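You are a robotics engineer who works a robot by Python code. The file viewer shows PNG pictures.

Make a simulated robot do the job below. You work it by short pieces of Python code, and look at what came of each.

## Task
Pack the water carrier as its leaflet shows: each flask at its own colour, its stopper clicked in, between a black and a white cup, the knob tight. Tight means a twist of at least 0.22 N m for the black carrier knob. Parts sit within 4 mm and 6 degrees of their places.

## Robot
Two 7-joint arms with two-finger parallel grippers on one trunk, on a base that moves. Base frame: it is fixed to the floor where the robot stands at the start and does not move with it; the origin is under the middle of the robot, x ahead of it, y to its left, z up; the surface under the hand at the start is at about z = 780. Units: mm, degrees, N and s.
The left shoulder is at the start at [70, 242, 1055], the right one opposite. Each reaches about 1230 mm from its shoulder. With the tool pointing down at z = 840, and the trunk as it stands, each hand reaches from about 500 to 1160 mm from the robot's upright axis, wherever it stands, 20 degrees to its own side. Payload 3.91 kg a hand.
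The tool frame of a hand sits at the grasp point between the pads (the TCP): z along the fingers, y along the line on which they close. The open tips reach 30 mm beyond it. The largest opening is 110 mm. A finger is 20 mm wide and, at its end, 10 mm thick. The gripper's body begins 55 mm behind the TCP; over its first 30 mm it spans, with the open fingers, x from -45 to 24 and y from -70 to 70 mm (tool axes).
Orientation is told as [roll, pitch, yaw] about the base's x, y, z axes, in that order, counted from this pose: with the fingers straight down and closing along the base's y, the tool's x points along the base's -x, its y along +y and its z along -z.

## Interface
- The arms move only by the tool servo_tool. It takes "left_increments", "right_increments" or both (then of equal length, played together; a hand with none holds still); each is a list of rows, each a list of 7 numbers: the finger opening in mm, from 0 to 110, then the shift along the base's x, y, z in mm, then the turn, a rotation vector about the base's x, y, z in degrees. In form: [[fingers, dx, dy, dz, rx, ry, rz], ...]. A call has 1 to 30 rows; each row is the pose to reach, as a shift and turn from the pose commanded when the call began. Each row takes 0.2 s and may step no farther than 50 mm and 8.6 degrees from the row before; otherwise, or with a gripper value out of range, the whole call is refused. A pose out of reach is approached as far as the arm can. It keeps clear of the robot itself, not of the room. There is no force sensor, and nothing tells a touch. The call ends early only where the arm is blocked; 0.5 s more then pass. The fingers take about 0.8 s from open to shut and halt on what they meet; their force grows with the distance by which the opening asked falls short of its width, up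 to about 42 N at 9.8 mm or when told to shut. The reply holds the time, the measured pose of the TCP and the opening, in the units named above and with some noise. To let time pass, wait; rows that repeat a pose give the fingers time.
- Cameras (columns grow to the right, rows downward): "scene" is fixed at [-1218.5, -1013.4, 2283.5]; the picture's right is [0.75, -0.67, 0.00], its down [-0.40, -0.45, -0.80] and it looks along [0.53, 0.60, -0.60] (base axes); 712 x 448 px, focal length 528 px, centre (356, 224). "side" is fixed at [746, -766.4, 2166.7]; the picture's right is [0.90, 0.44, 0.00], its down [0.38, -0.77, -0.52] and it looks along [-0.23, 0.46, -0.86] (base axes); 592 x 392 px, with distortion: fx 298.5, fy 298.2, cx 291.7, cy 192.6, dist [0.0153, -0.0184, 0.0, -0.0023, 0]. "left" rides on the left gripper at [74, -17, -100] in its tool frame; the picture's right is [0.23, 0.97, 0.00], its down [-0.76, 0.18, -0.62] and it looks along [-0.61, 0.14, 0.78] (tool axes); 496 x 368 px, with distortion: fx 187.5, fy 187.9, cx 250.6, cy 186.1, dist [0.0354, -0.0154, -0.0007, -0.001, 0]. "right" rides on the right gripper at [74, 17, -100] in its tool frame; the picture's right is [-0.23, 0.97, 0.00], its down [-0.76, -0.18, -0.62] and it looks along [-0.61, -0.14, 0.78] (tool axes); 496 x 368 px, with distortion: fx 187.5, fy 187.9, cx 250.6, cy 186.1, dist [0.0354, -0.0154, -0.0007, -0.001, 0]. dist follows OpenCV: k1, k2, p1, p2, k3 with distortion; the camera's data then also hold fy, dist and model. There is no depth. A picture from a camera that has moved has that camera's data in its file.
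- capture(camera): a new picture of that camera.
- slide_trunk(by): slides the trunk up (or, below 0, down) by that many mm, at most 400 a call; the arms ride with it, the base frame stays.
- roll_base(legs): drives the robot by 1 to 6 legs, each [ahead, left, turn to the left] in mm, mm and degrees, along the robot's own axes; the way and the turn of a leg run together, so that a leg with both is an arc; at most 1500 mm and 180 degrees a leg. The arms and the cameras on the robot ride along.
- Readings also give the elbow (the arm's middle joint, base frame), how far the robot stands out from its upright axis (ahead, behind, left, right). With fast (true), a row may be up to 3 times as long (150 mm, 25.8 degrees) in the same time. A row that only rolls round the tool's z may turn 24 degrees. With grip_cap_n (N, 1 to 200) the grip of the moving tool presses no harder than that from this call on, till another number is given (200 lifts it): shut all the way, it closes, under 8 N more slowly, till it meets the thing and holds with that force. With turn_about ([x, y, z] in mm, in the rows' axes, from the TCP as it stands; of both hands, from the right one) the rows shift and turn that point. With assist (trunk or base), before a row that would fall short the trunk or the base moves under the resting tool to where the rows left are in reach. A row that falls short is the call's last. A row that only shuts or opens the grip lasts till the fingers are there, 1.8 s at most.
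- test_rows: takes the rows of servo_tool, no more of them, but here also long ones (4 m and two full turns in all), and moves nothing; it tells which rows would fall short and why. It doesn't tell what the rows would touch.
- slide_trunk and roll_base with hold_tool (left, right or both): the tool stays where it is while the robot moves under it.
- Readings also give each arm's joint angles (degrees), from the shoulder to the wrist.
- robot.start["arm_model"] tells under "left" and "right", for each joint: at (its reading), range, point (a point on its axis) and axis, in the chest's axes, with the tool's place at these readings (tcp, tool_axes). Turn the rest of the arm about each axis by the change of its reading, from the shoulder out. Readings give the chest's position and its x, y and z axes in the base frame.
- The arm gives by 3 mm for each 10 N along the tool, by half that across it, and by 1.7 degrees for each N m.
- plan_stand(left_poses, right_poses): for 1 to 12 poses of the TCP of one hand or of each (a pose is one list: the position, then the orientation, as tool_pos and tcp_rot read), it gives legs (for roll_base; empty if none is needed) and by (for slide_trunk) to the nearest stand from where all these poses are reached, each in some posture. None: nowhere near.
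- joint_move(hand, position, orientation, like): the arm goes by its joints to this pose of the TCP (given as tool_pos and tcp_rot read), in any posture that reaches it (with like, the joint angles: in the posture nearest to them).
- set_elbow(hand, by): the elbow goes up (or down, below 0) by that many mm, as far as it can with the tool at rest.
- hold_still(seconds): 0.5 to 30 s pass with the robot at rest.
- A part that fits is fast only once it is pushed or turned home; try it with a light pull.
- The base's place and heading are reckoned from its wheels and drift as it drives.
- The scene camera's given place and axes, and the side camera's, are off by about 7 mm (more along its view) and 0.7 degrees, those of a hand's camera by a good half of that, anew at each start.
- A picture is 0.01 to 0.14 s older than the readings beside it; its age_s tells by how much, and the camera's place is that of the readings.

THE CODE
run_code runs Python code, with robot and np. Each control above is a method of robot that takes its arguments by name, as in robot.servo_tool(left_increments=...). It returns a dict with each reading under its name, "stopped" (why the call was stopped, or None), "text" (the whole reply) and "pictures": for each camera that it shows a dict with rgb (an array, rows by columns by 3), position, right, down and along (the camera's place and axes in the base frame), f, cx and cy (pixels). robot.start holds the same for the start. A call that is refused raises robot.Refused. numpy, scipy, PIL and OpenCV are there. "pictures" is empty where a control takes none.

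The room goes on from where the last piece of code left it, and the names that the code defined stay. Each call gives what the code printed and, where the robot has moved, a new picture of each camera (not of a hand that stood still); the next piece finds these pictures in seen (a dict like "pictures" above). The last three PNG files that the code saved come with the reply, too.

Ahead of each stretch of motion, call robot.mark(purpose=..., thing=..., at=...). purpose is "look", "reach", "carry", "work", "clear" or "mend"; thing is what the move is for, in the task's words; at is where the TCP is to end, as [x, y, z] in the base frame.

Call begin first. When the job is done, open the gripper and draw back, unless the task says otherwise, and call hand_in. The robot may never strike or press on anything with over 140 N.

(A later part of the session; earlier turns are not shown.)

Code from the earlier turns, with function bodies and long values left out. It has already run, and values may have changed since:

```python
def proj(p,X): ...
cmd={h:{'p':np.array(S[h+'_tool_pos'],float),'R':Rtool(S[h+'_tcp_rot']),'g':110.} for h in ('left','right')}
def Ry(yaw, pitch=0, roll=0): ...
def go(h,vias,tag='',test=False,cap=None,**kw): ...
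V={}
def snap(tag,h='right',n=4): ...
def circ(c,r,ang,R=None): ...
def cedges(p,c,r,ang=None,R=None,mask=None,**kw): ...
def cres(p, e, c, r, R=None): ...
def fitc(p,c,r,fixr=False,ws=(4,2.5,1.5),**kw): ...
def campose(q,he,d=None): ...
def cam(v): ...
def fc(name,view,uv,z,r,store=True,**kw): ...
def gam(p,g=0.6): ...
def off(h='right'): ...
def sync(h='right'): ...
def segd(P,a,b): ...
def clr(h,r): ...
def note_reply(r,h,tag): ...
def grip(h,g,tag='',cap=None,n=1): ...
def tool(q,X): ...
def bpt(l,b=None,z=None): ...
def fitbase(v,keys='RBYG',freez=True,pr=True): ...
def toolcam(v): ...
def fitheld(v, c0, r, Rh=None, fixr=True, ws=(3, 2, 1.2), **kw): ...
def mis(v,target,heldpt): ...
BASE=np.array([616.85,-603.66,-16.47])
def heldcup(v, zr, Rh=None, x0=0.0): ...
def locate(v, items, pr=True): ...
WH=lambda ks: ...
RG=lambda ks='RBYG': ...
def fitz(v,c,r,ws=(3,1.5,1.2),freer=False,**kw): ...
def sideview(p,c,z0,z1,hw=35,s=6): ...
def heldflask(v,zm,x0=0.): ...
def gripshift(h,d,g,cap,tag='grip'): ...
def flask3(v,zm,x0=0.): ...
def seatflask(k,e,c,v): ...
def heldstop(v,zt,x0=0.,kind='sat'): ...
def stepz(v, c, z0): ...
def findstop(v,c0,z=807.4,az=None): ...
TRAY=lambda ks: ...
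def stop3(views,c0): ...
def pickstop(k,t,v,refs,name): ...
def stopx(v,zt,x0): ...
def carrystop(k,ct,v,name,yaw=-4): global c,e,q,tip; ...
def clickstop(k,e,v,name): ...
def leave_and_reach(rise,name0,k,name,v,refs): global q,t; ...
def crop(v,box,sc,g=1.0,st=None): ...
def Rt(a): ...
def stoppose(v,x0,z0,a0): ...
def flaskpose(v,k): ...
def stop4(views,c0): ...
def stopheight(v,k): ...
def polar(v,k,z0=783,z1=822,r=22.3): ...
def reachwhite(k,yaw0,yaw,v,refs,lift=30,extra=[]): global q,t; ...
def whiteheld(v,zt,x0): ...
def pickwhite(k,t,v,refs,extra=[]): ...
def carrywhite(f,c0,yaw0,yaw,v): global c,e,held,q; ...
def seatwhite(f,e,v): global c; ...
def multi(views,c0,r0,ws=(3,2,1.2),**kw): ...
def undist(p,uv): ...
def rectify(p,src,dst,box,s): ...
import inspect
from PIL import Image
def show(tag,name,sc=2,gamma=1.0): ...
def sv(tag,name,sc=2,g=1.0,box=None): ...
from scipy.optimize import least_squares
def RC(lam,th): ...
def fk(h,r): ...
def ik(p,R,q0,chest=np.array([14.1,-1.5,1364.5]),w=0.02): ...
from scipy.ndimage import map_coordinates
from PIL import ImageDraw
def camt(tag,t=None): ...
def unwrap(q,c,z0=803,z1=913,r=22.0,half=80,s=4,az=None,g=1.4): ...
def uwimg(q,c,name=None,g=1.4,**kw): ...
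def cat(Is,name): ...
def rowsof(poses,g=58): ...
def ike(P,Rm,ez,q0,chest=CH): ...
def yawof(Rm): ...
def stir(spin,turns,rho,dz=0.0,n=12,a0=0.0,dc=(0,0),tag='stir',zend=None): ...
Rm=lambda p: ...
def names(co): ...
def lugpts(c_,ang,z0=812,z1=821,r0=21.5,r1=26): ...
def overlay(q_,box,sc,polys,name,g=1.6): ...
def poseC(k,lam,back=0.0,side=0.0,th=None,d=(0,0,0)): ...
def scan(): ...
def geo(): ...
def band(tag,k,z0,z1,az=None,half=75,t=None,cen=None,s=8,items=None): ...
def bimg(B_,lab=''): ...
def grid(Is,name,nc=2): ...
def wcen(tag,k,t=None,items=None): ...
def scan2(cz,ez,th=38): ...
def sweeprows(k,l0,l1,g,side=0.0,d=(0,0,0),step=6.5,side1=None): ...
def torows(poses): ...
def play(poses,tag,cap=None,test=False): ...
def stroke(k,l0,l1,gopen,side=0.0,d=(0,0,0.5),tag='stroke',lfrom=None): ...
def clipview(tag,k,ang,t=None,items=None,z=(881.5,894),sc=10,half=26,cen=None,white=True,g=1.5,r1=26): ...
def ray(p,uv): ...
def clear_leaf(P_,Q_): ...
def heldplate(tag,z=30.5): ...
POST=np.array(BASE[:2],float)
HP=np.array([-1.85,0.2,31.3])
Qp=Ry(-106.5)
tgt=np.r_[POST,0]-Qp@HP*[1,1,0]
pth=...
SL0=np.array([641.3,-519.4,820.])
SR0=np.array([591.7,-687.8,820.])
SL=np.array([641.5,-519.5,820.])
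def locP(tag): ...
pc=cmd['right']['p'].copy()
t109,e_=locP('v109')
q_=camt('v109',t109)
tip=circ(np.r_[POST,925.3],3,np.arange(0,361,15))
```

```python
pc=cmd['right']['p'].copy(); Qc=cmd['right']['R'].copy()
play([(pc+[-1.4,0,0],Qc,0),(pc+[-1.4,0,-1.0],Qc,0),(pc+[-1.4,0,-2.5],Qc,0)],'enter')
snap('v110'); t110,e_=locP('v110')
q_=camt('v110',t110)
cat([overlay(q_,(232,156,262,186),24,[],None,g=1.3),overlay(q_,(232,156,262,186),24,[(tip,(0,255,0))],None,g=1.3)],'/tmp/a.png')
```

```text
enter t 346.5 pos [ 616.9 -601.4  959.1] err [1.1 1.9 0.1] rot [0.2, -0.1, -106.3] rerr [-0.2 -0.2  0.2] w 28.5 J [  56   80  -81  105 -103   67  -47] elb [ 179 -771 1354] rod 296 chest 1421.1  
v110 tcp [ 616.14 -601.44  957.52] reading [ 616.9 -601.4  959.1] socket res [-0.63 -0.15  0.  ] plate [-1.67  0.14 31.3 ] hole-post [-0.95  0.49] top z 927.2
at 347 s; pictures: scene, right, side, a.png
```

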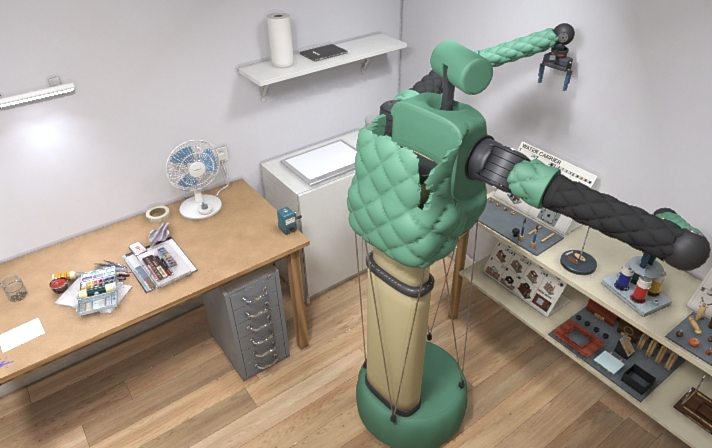

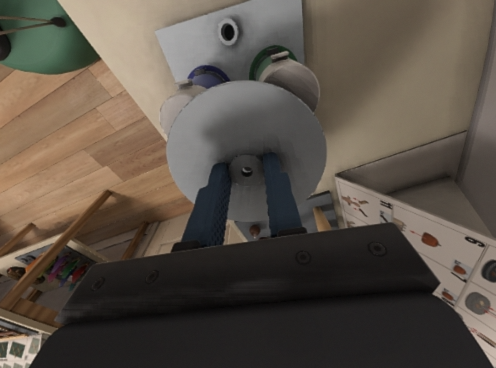

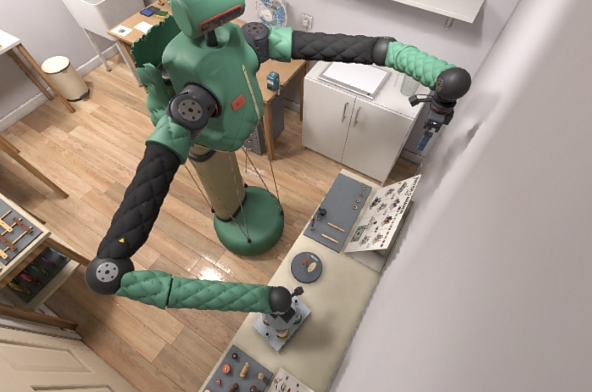

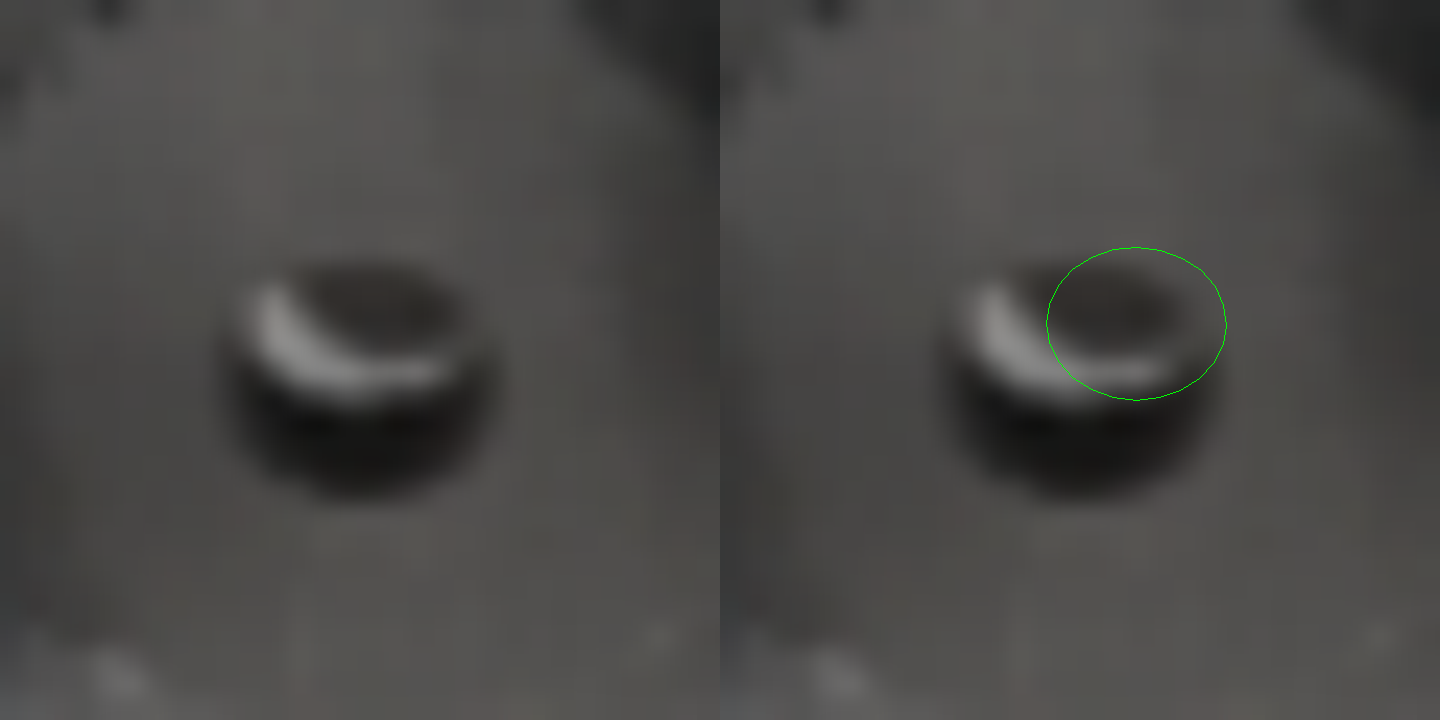

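```python
pc=cmd['right']['p'].copy()
play([(pc+[0.5,0,-1.0],Qc,0),(pc+[0.5,0,-3.0],Qc,0),(pc+[0.5,0,-5.5],Qc,0)],'enter2')
snap('v111'); t111,e_=locP('v111')
q_=camt('v111',t111)
cat([overlay(q_,(232,156,262,186),24,[],None,g=1.3),overlay(q_,(232,156,262,186),24,[(tip,(0,255,0))],None,g=1.3)],'/tmp/a.png')
```

```text
enter2 t 347.5 pos [ 615.9 -602.2  954. ] err [-0.4  1.1  0.5] rot [0.2, -0.1, -106.3] rerr [-0.2 -0.2  0.2] w 28.5 J [  55   80  -81  104 -103   67  -47] elb [ 181 -772 1353] rod 295 chest 1421.1  
v111 tcp [ 615.92 -602.24  952.93] reading [ 615.9 -602.2  954. ] socket res [ 0.11 -0.13  0.  ] plate [-1.75  0.22 31.3 ] hole-post [-1.13 -0.4 ] top z 922.6
at 348 s; pictures: scene, right, side, a.png
```

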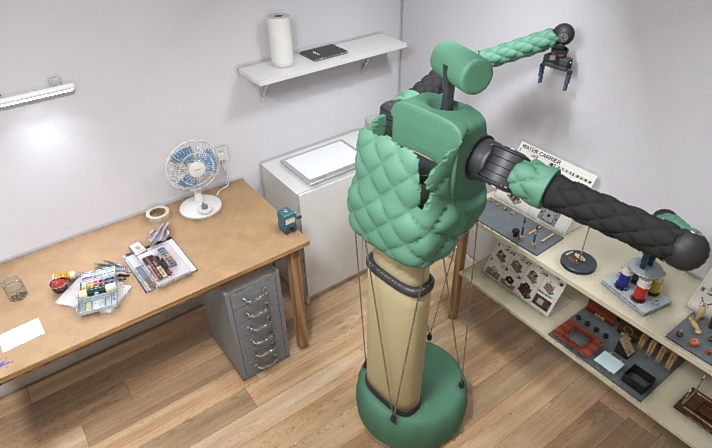

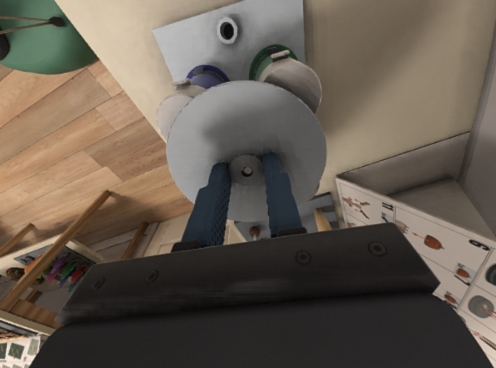

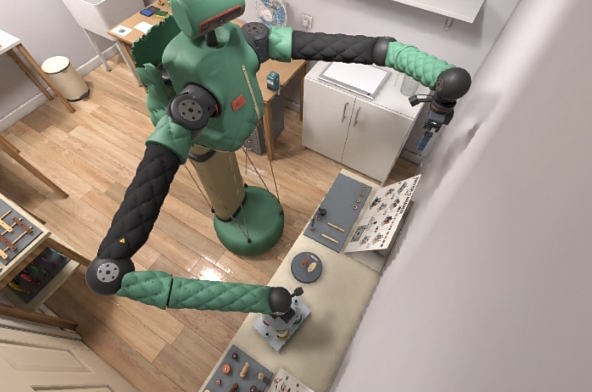

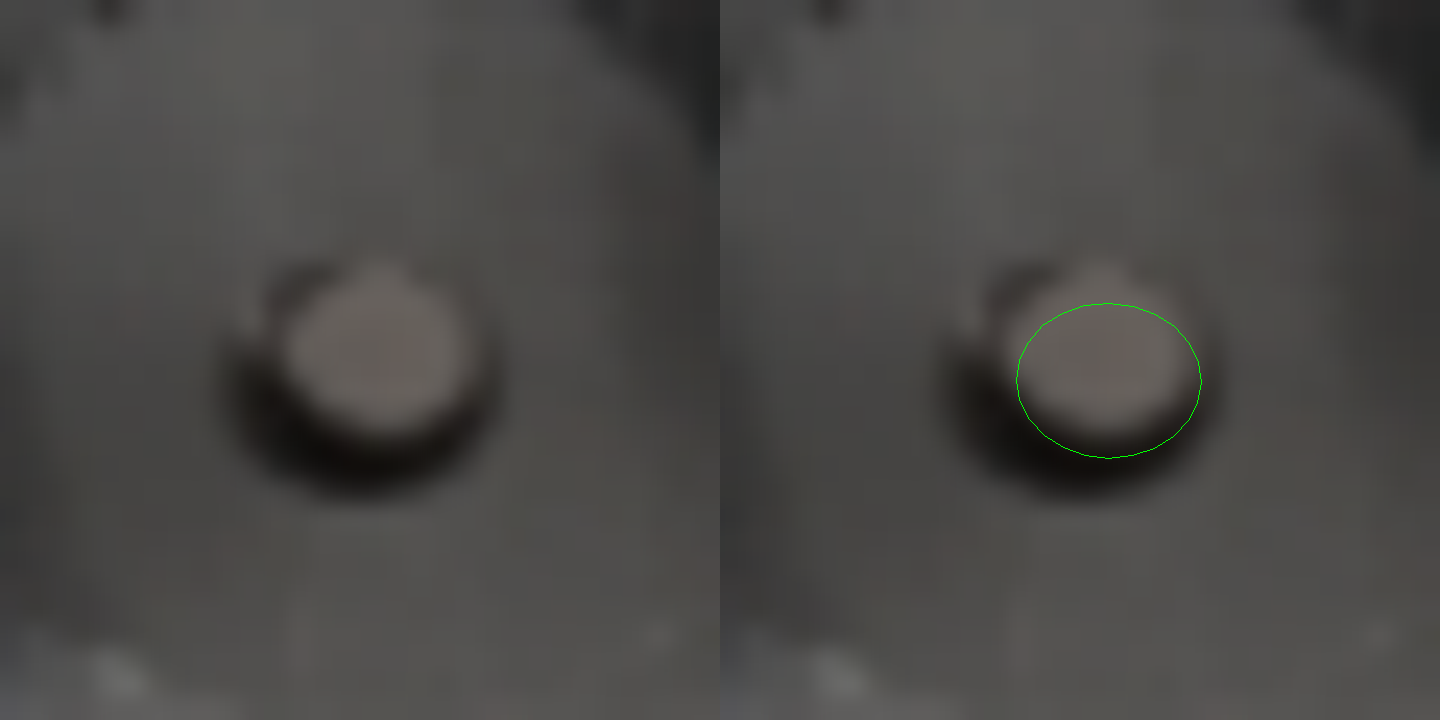

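```python
pc=cmd['right']['p'].copy()
play([(pc+[0.3,0,-3],Qc,0),(pc+[0.3,0,-7],Qc,0),(pc+[0.3,0,-10],Qc,0)],'seatP')
snap('v112'); t112,e_=locP('v112')
q_=camt('v112',t112)
cat([overlay(q_,(222,150,272,200),14,[],None,g=1.3),overlay(q_,(222,150,272,200),14,[(tip,(0,255,0))],None,g=1.3)],'/tmp/a.png')
sv('v112','/tmp/b.png',5,1.3,box=(130,0,370,230))
```

```text
seatP t 348.3 pos [ 617.8 -601.3  945.2] err [1.2 2.  1.7] rot [0.3, -0.1, -106.3] rerr [-0.2 -0.3  0.2] w 28.5 J [  57   80  -83  104 -103   66  -47] elb [ 183 -765 1352] rod 293 chest 1421.9  
v112 tcp [ 617.28 -602.11  945.02] reading [ 617.8 -601.3  945.2] socket res [-0.48 -0.84  0.  ] plate [-1.82  0.07 31.3 ] hole-post [ 0.12 -0.31] top z 914.7
at 348 s; pictures: scene, right, side, a.png, b.png
```

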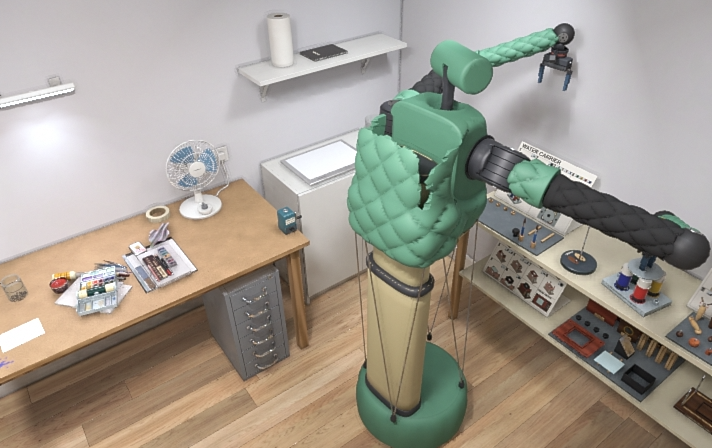

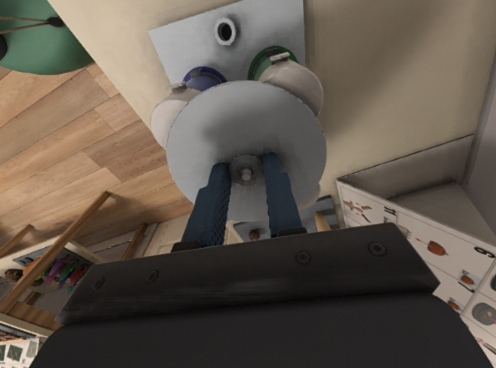

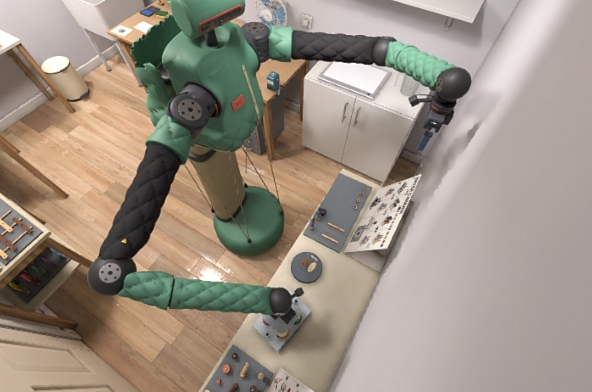

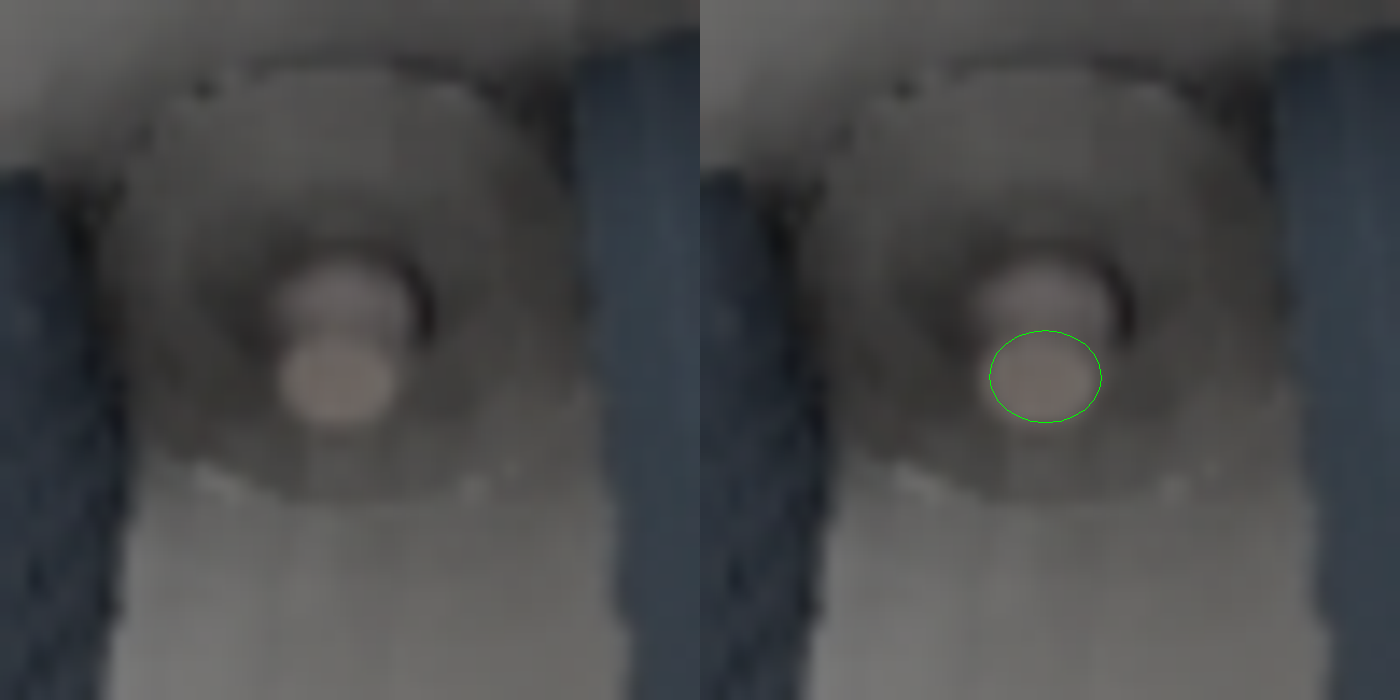

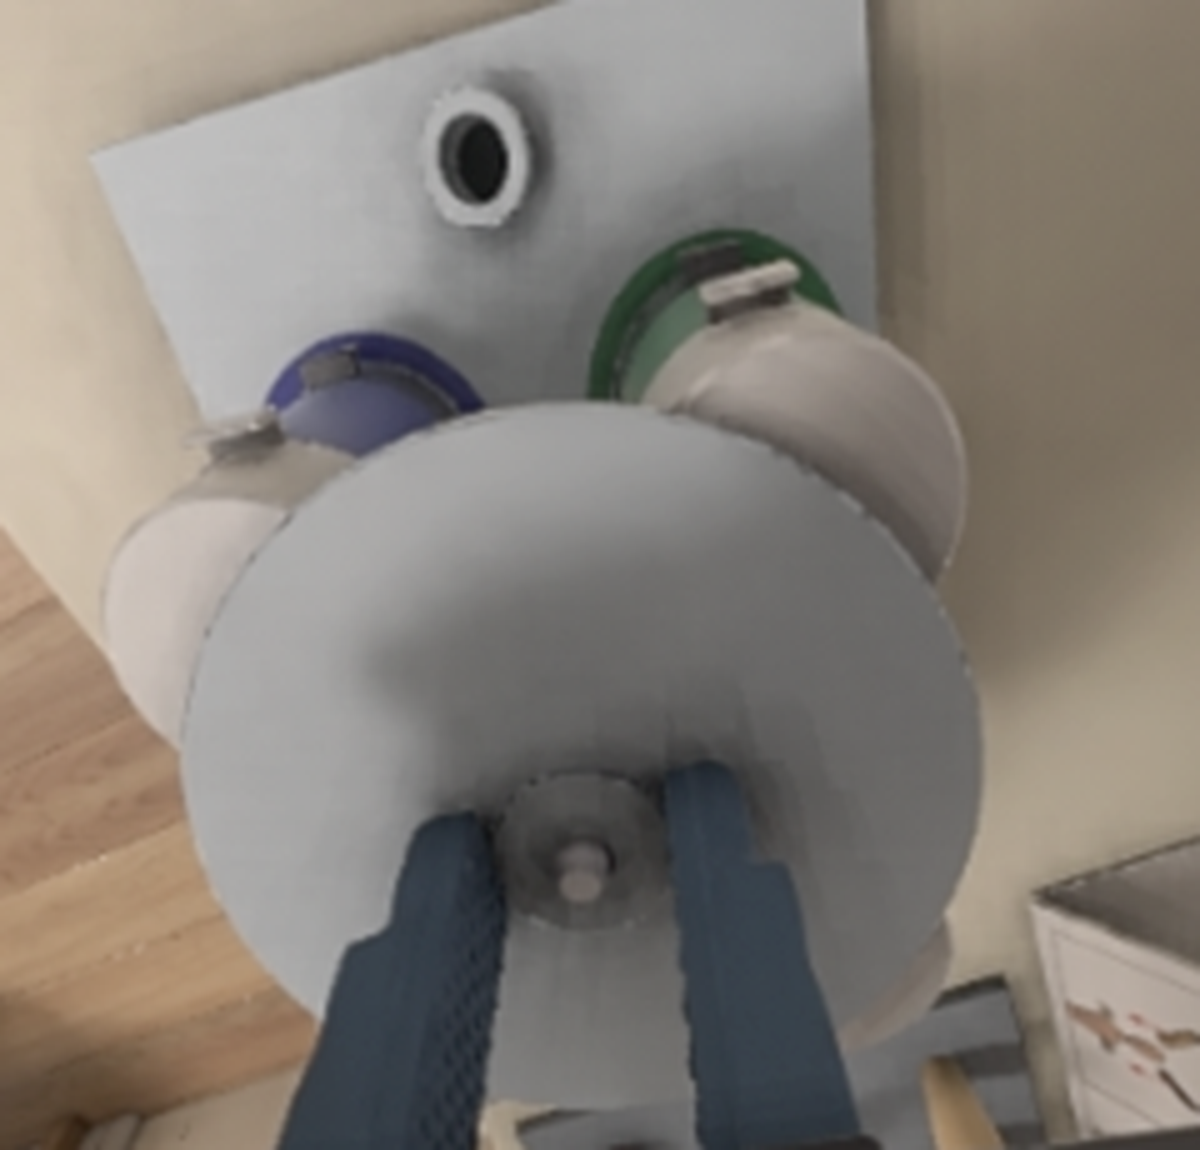

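```python
KN=np.array([576,-63,805.])
L=[]
for tg in V:
    if 'tcp' not in V[tg] or V[tg].get('hand')!='right': continue
    q_=cam(tg); d_=KN-q_['position']
    if np.linalg.norm(d_)>330 or d_@q_['along']<30: continue
    uv=np.asarray(proj(q_,KN[None]))[0]
    if 0<uv[0]<496 and 0<uv[1]<260:
        h_=int(np.clip(32*187/(d_@q_['along']),20,70))
        I=overlay(q_,(int(uv[0])-h_,int(uv[1])-h_,int(uv[0])+h_,int(uv[1])+h_),6,[],None,g=1.8).resize((300,300),Image.LANCZOS)
        ImageDraw.Draw(I).text((3,3),tg+' '+str(d_.round(0)),fill=(255,255,0)); L.append(I)
print(len(L)); grid(L[:25],'/tmp/a.png',5)
if len(L)>25: grid(L[25:50],'/tmp/b.png',5)
```

```text
20
at 348 s; pictures: a.png
```

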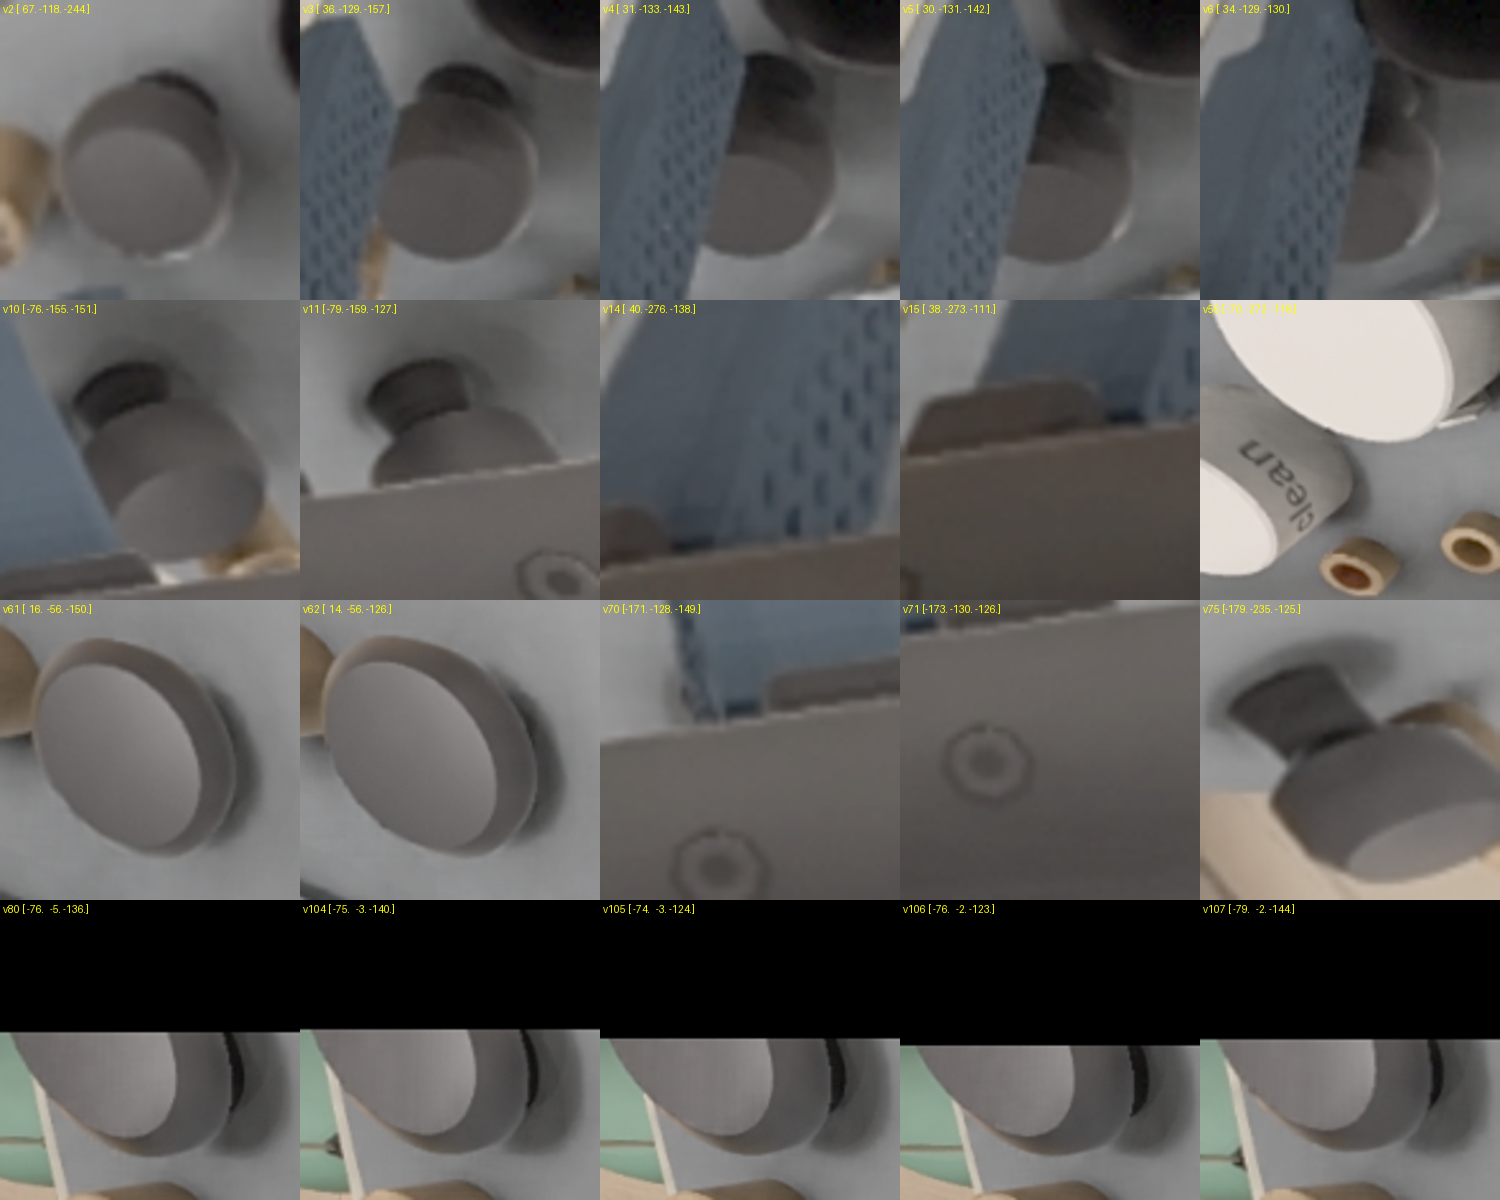

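```python
def fitmulti(views,c0,r0,ws=(5,3,1.5,1.2),fixr=False,**kw):
    x=np.r_[c0,r0].astype(float); Q=[cam(v_) if isinstance(v_,str) else v_ for v_ in views]
    for w_ in ws:
        E=[cedges(q_,x[:3],x[3],w=w_,**kw) for q_ in Q]
        def f(y): return np.concatenate([cres(q_,y[:3],y[3],e) for q_,e in zip(Q,E) if len(e)])
        s=least_squares(f,x,loss='soft_l1',f_scale=0.3); x=s.x
    return x,[len(e) for e in E],np.sqrt(np.mean(s.fun**2))
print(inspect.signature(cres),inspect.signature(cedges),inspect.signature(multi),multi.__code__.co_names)
try: print(multi(['v2','v10','v61','v62','v80','v104','v107'],np.array([576,-63,818.]),15))
except Exception as ex: print(ex)
Is=[]
for tg in ('v75','v10','v11','v2'):
    o=sideview(cam(tg),np.array([576.,-63]),780,830,hw=30,s=10)
    Is.append(o if isinstance(o,Image.Image) else Image.fromarray(np.clip(255*(np.asarray(o)/255.)**(1/1.6),0,255).astype(np.uint8)))
grid(Is,'/tmp/a.png',2)
```

```text
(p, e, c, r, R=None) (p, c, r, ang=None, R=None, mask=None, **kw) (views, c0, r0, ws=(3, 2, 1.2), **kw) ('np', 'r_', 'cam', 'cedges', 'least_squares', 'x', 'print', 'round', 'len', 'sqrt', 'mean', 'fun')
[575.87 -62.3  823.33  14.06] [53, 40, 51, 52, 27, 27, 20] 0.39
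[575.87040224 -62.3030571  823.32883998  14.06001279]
at 348 s; pictures: a.png
```

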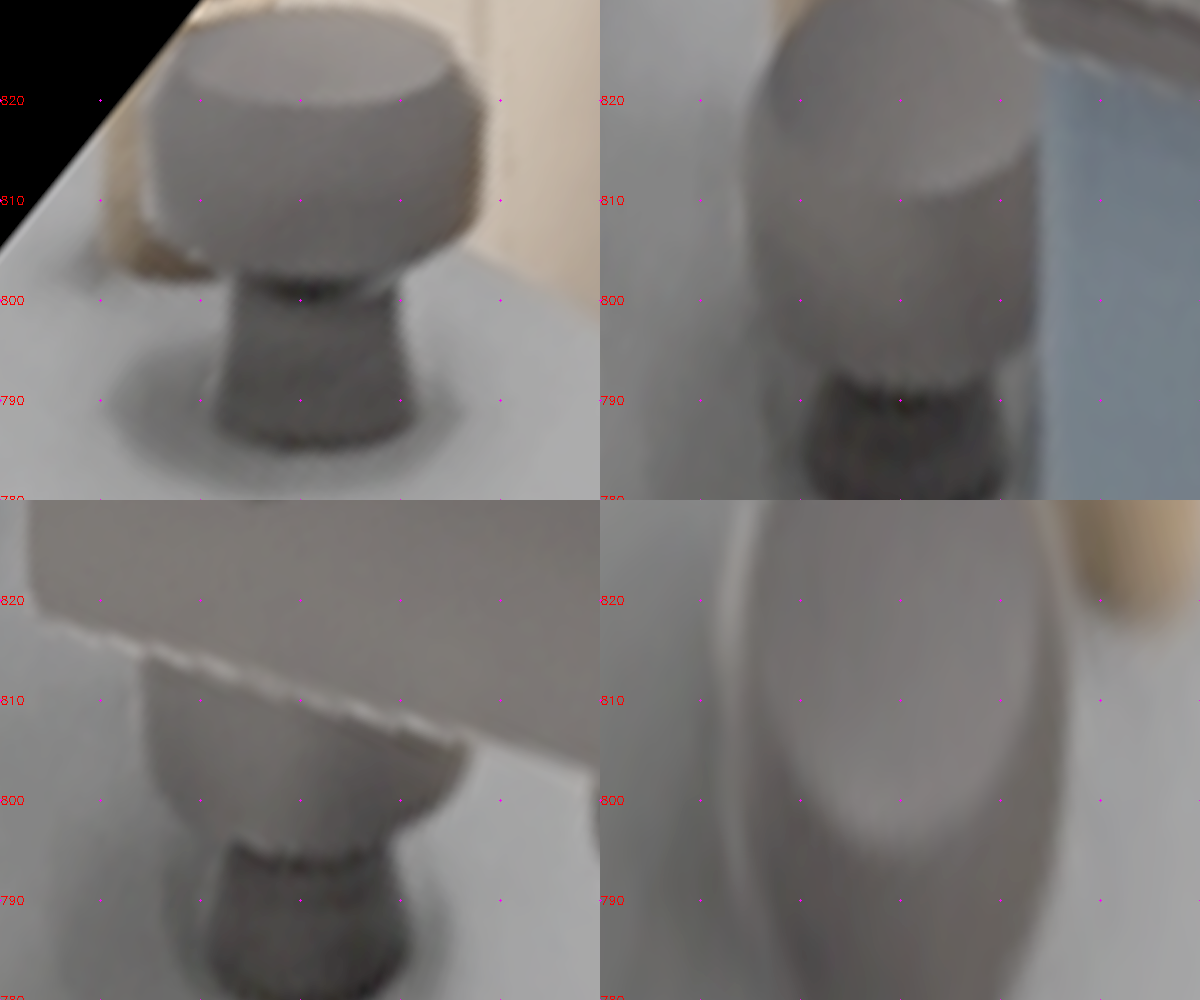

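```python
KN=np.array([575.9,-62.3,823.3])
def sview(q_,c_,z0,z1,hw=20,s=5,g=1.5,lab=''):
    d_=np.array(c_[:2])-q_['position'][:2]; d_/=np.linalg.norm(d_); w_=np.array([d_[1],-d_[0]])
    U=np.arange(-hw,hw,1/s); Z=np.arange(z1,z0,-1/s); UU,ZZ=np.meshgrid(U,Z)
    X=np.stack([c_[0]+UU*w_[0],c_[1]+UU*w_[1],ZZ],-1).reshape(-1,3)
    ok=((X-q_['position'])@q_['along']>10); uv=np.asarray(proj(q_,X))
    cs=(X-q_['position'])@q_['along']/np.linalg.norm(X-q_['position'],axis=1); ok&=cs>0.48
    im=np.stack([map_coordinates(q_['rgb'][...,i].astype(float),[uv[:,1],uv[:,0]],order=1,cval=0) for i in range(3)],-1)*ok[:,None]
    im=im.reshape(len(Z),len(U),3)
    I=Image.fromarray(np.clip(255*(np.clip(im,0,255)/255)**(1/g),0,255).astype(np.uint8)); d=ImageDraw.Draw(I)
    for z in range(int(np.ceil(z0/10))*10,int(z1),10):
        y=(z1-z)*s; d.text((0,y-5),str(z),fill=(255,0,0))
        for u in (-10,-5,0,5,10): d.point(((u+hw)*s,y),fill=(0,255,0)); d.point(((u+hw)*s+1,y),fill=(0,255,0))
    d.text((25,2),lab+' w=%.2f,%.2f'%tuple(w_),fill=(255,255,0)); return I,w_,im
BR1=np.array([570,-100.]); BR2=np.array([564,-165.])
Is=[sview(cam(tg),c_,780,930,s=6,lab=tg)[0] for c_ in (BR1,BR2) for tg in ('v1','v2','v104','v107','v75','v61')]
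grid(Is[:6],'/tmp/a.png',6); grid(Is[6:],'/tmp/b.png',6)
```

```text
at 348 s; pictures: a.png, b.png
```

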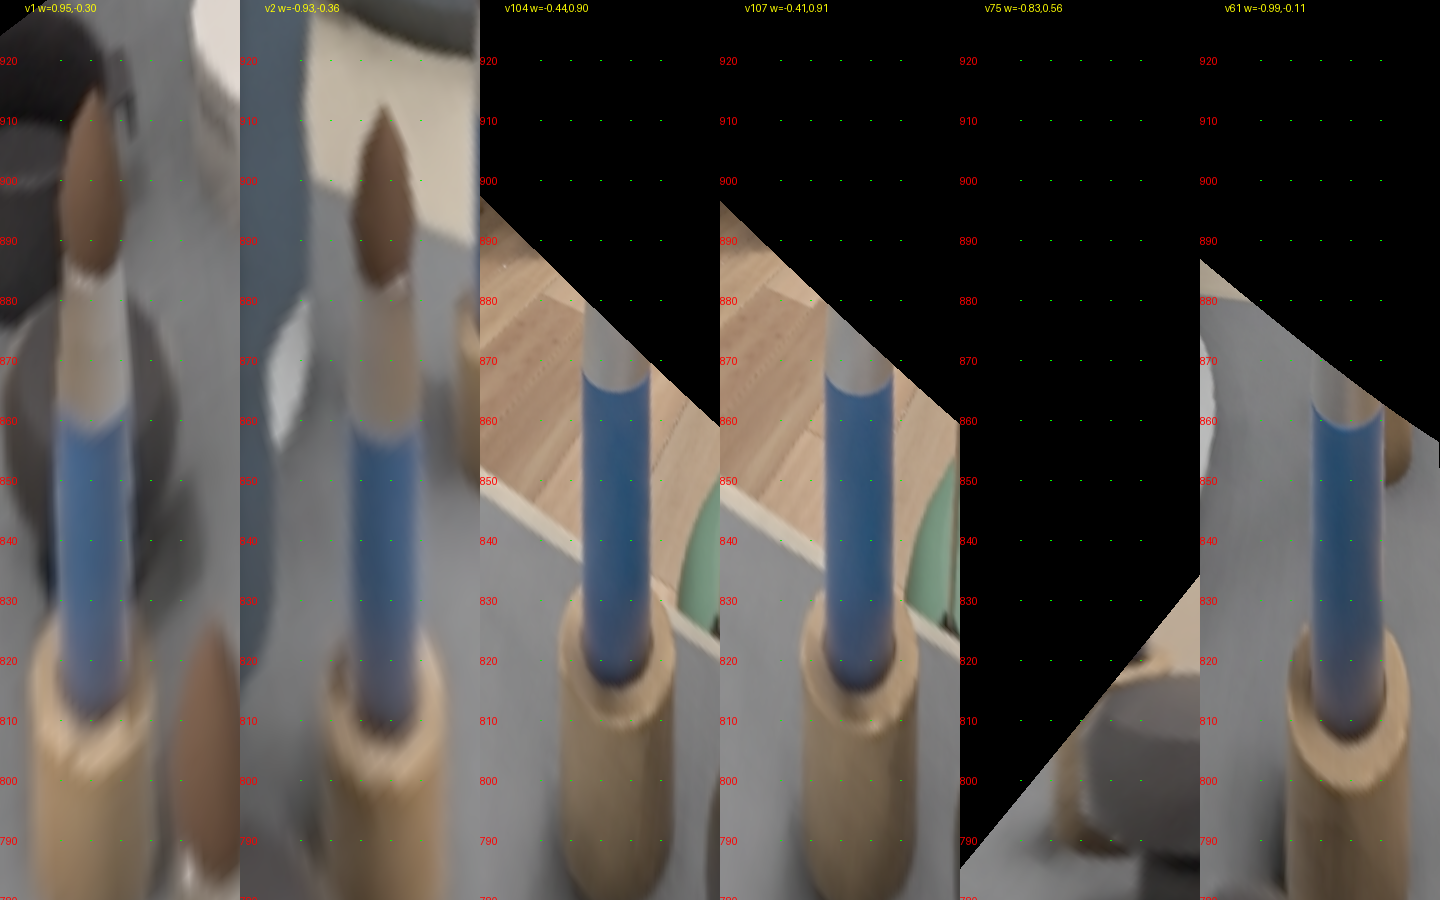

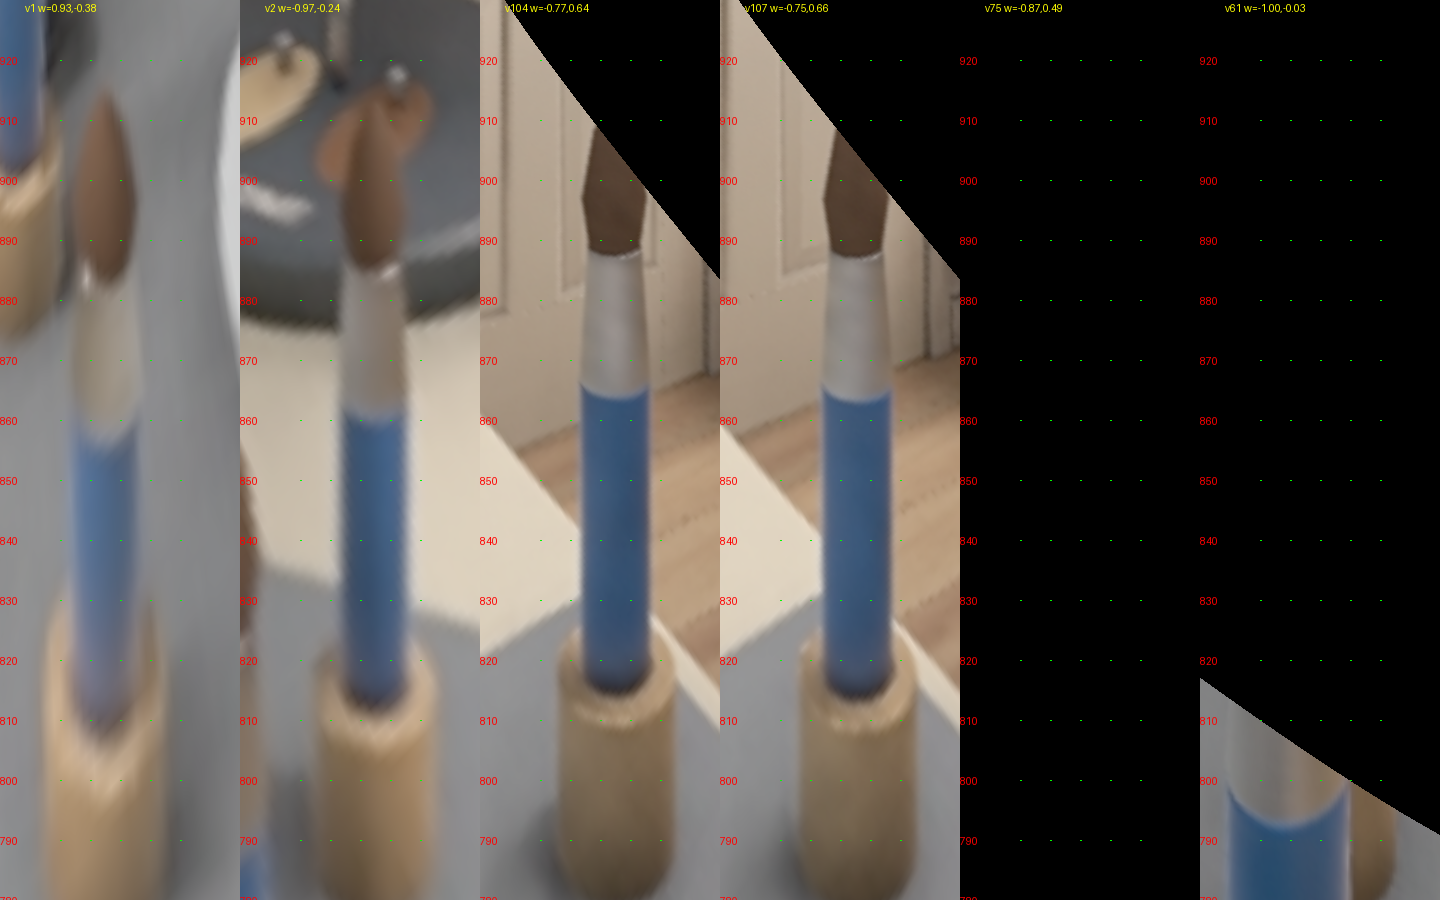

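```python
BR1=np.array([565.3,-99.0]); BR2=np.array([561.3,-164.1])
robot.mark(purpose='clear',thing='plate',at=[617,-602,990])
grip('right',44,'open',cap=200)
pc=cmd['right']['p'].copy()
pth=[(pc+[0,0,35],None,48),(np.array([612,-560,1055.]),Ry(-80),50),(np.array([598,-380,1065.]),Ry(-30),50),(np.array([580,-130,1045.]),Ry(25),50),(np.r_[KN[:2]+[0.5,0],950],Ry(52),50),(np.r_[KN[:2]+[0,-0.5],872],Ry(58),50)]
go('right',pth+[(np.r_[KN[:2],836],Ry(58),50)],test=True)
snap('v113'); sv('v113','/tmp/a.png',5,1.3,box=(130,0,370,230))
```

```text
open t 348.9 pos [ 617.3 -600.8  945. ] err [0.7 2.5 1.5] rot [0.2, -0.1, -106.3] rerr [-0.2 -0.2  0.2] w 44.2 J [  56   80  -83  104 -103   66  -47] elb [ 185 -771 1353] rod 291 chest 1421.8  
27 every row is in reach
at 349 s; pictures: scene, right, side, a.png
```

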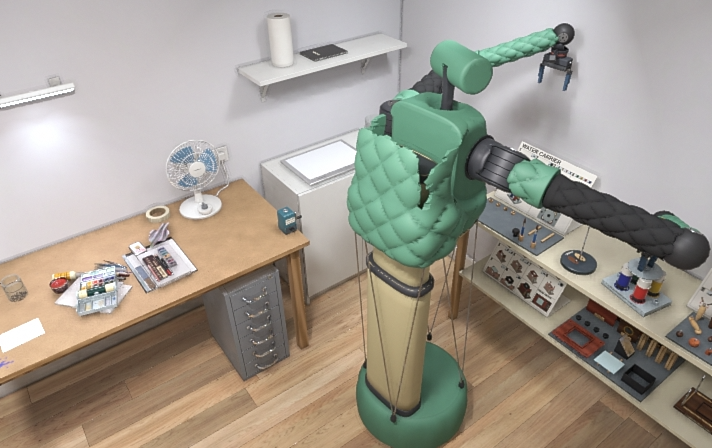

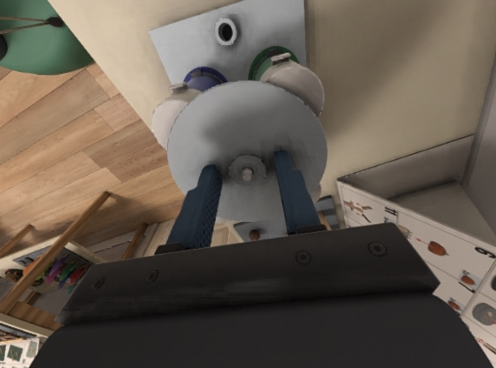

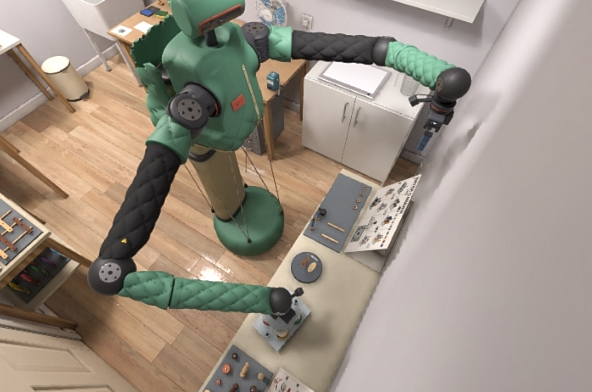

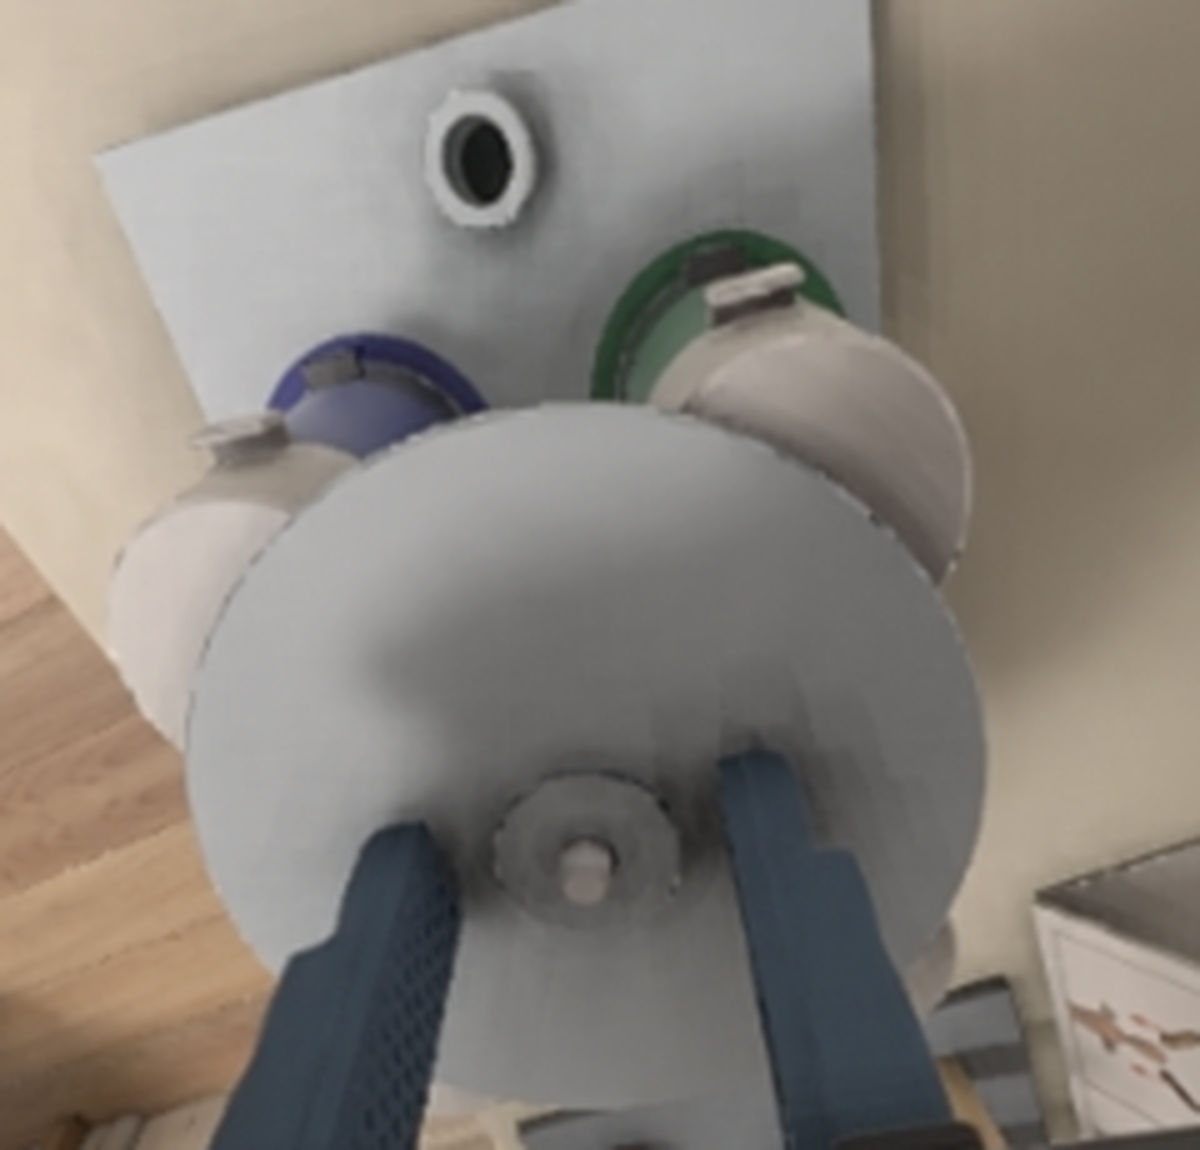

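```python
robot.mark(purpose='reach',thing='black carrier knob',at=[575.9,-62.3,836])
go('right',pth,'hoverK')
snap('v114')
KI=[(KN,14.06,{})]
t114=locate('v114',KI)
q_=cam('v114'); print(fitc(q_,KN,14.06,ws=(5,3,1.5))[:2])
sv('v114','/tmp/a.png',2.5,1.5)
grid([sview(q_,c_,780,930,s=6,lab='v114')[0] for c_ in (BR1,BR2,KN)],'/tmp/b.png',3)
```

```text
hoverK t 354.6 pos [579.1 -61.5 871.9] err [ 3.2  1.3 -0.1] rot [0.0, 0.1, 58.1] rerr [-0.1  0.1  0.1] w 49.7 J [  62   36  -99  113 -122   77 -156] elb [ 474 -532 1206] rod 171 chest 1419.9  
v114 shift [  5.37   6.11 -12.62] tcp [584.47 -55.39 859.28] n 34 41 0.27
(array([575.1432851 , -63.08518185, 823.3       ]), np.float64(14.73933098631934))
at 355 s; pictures: scene, right, side, a.png, b.png
```

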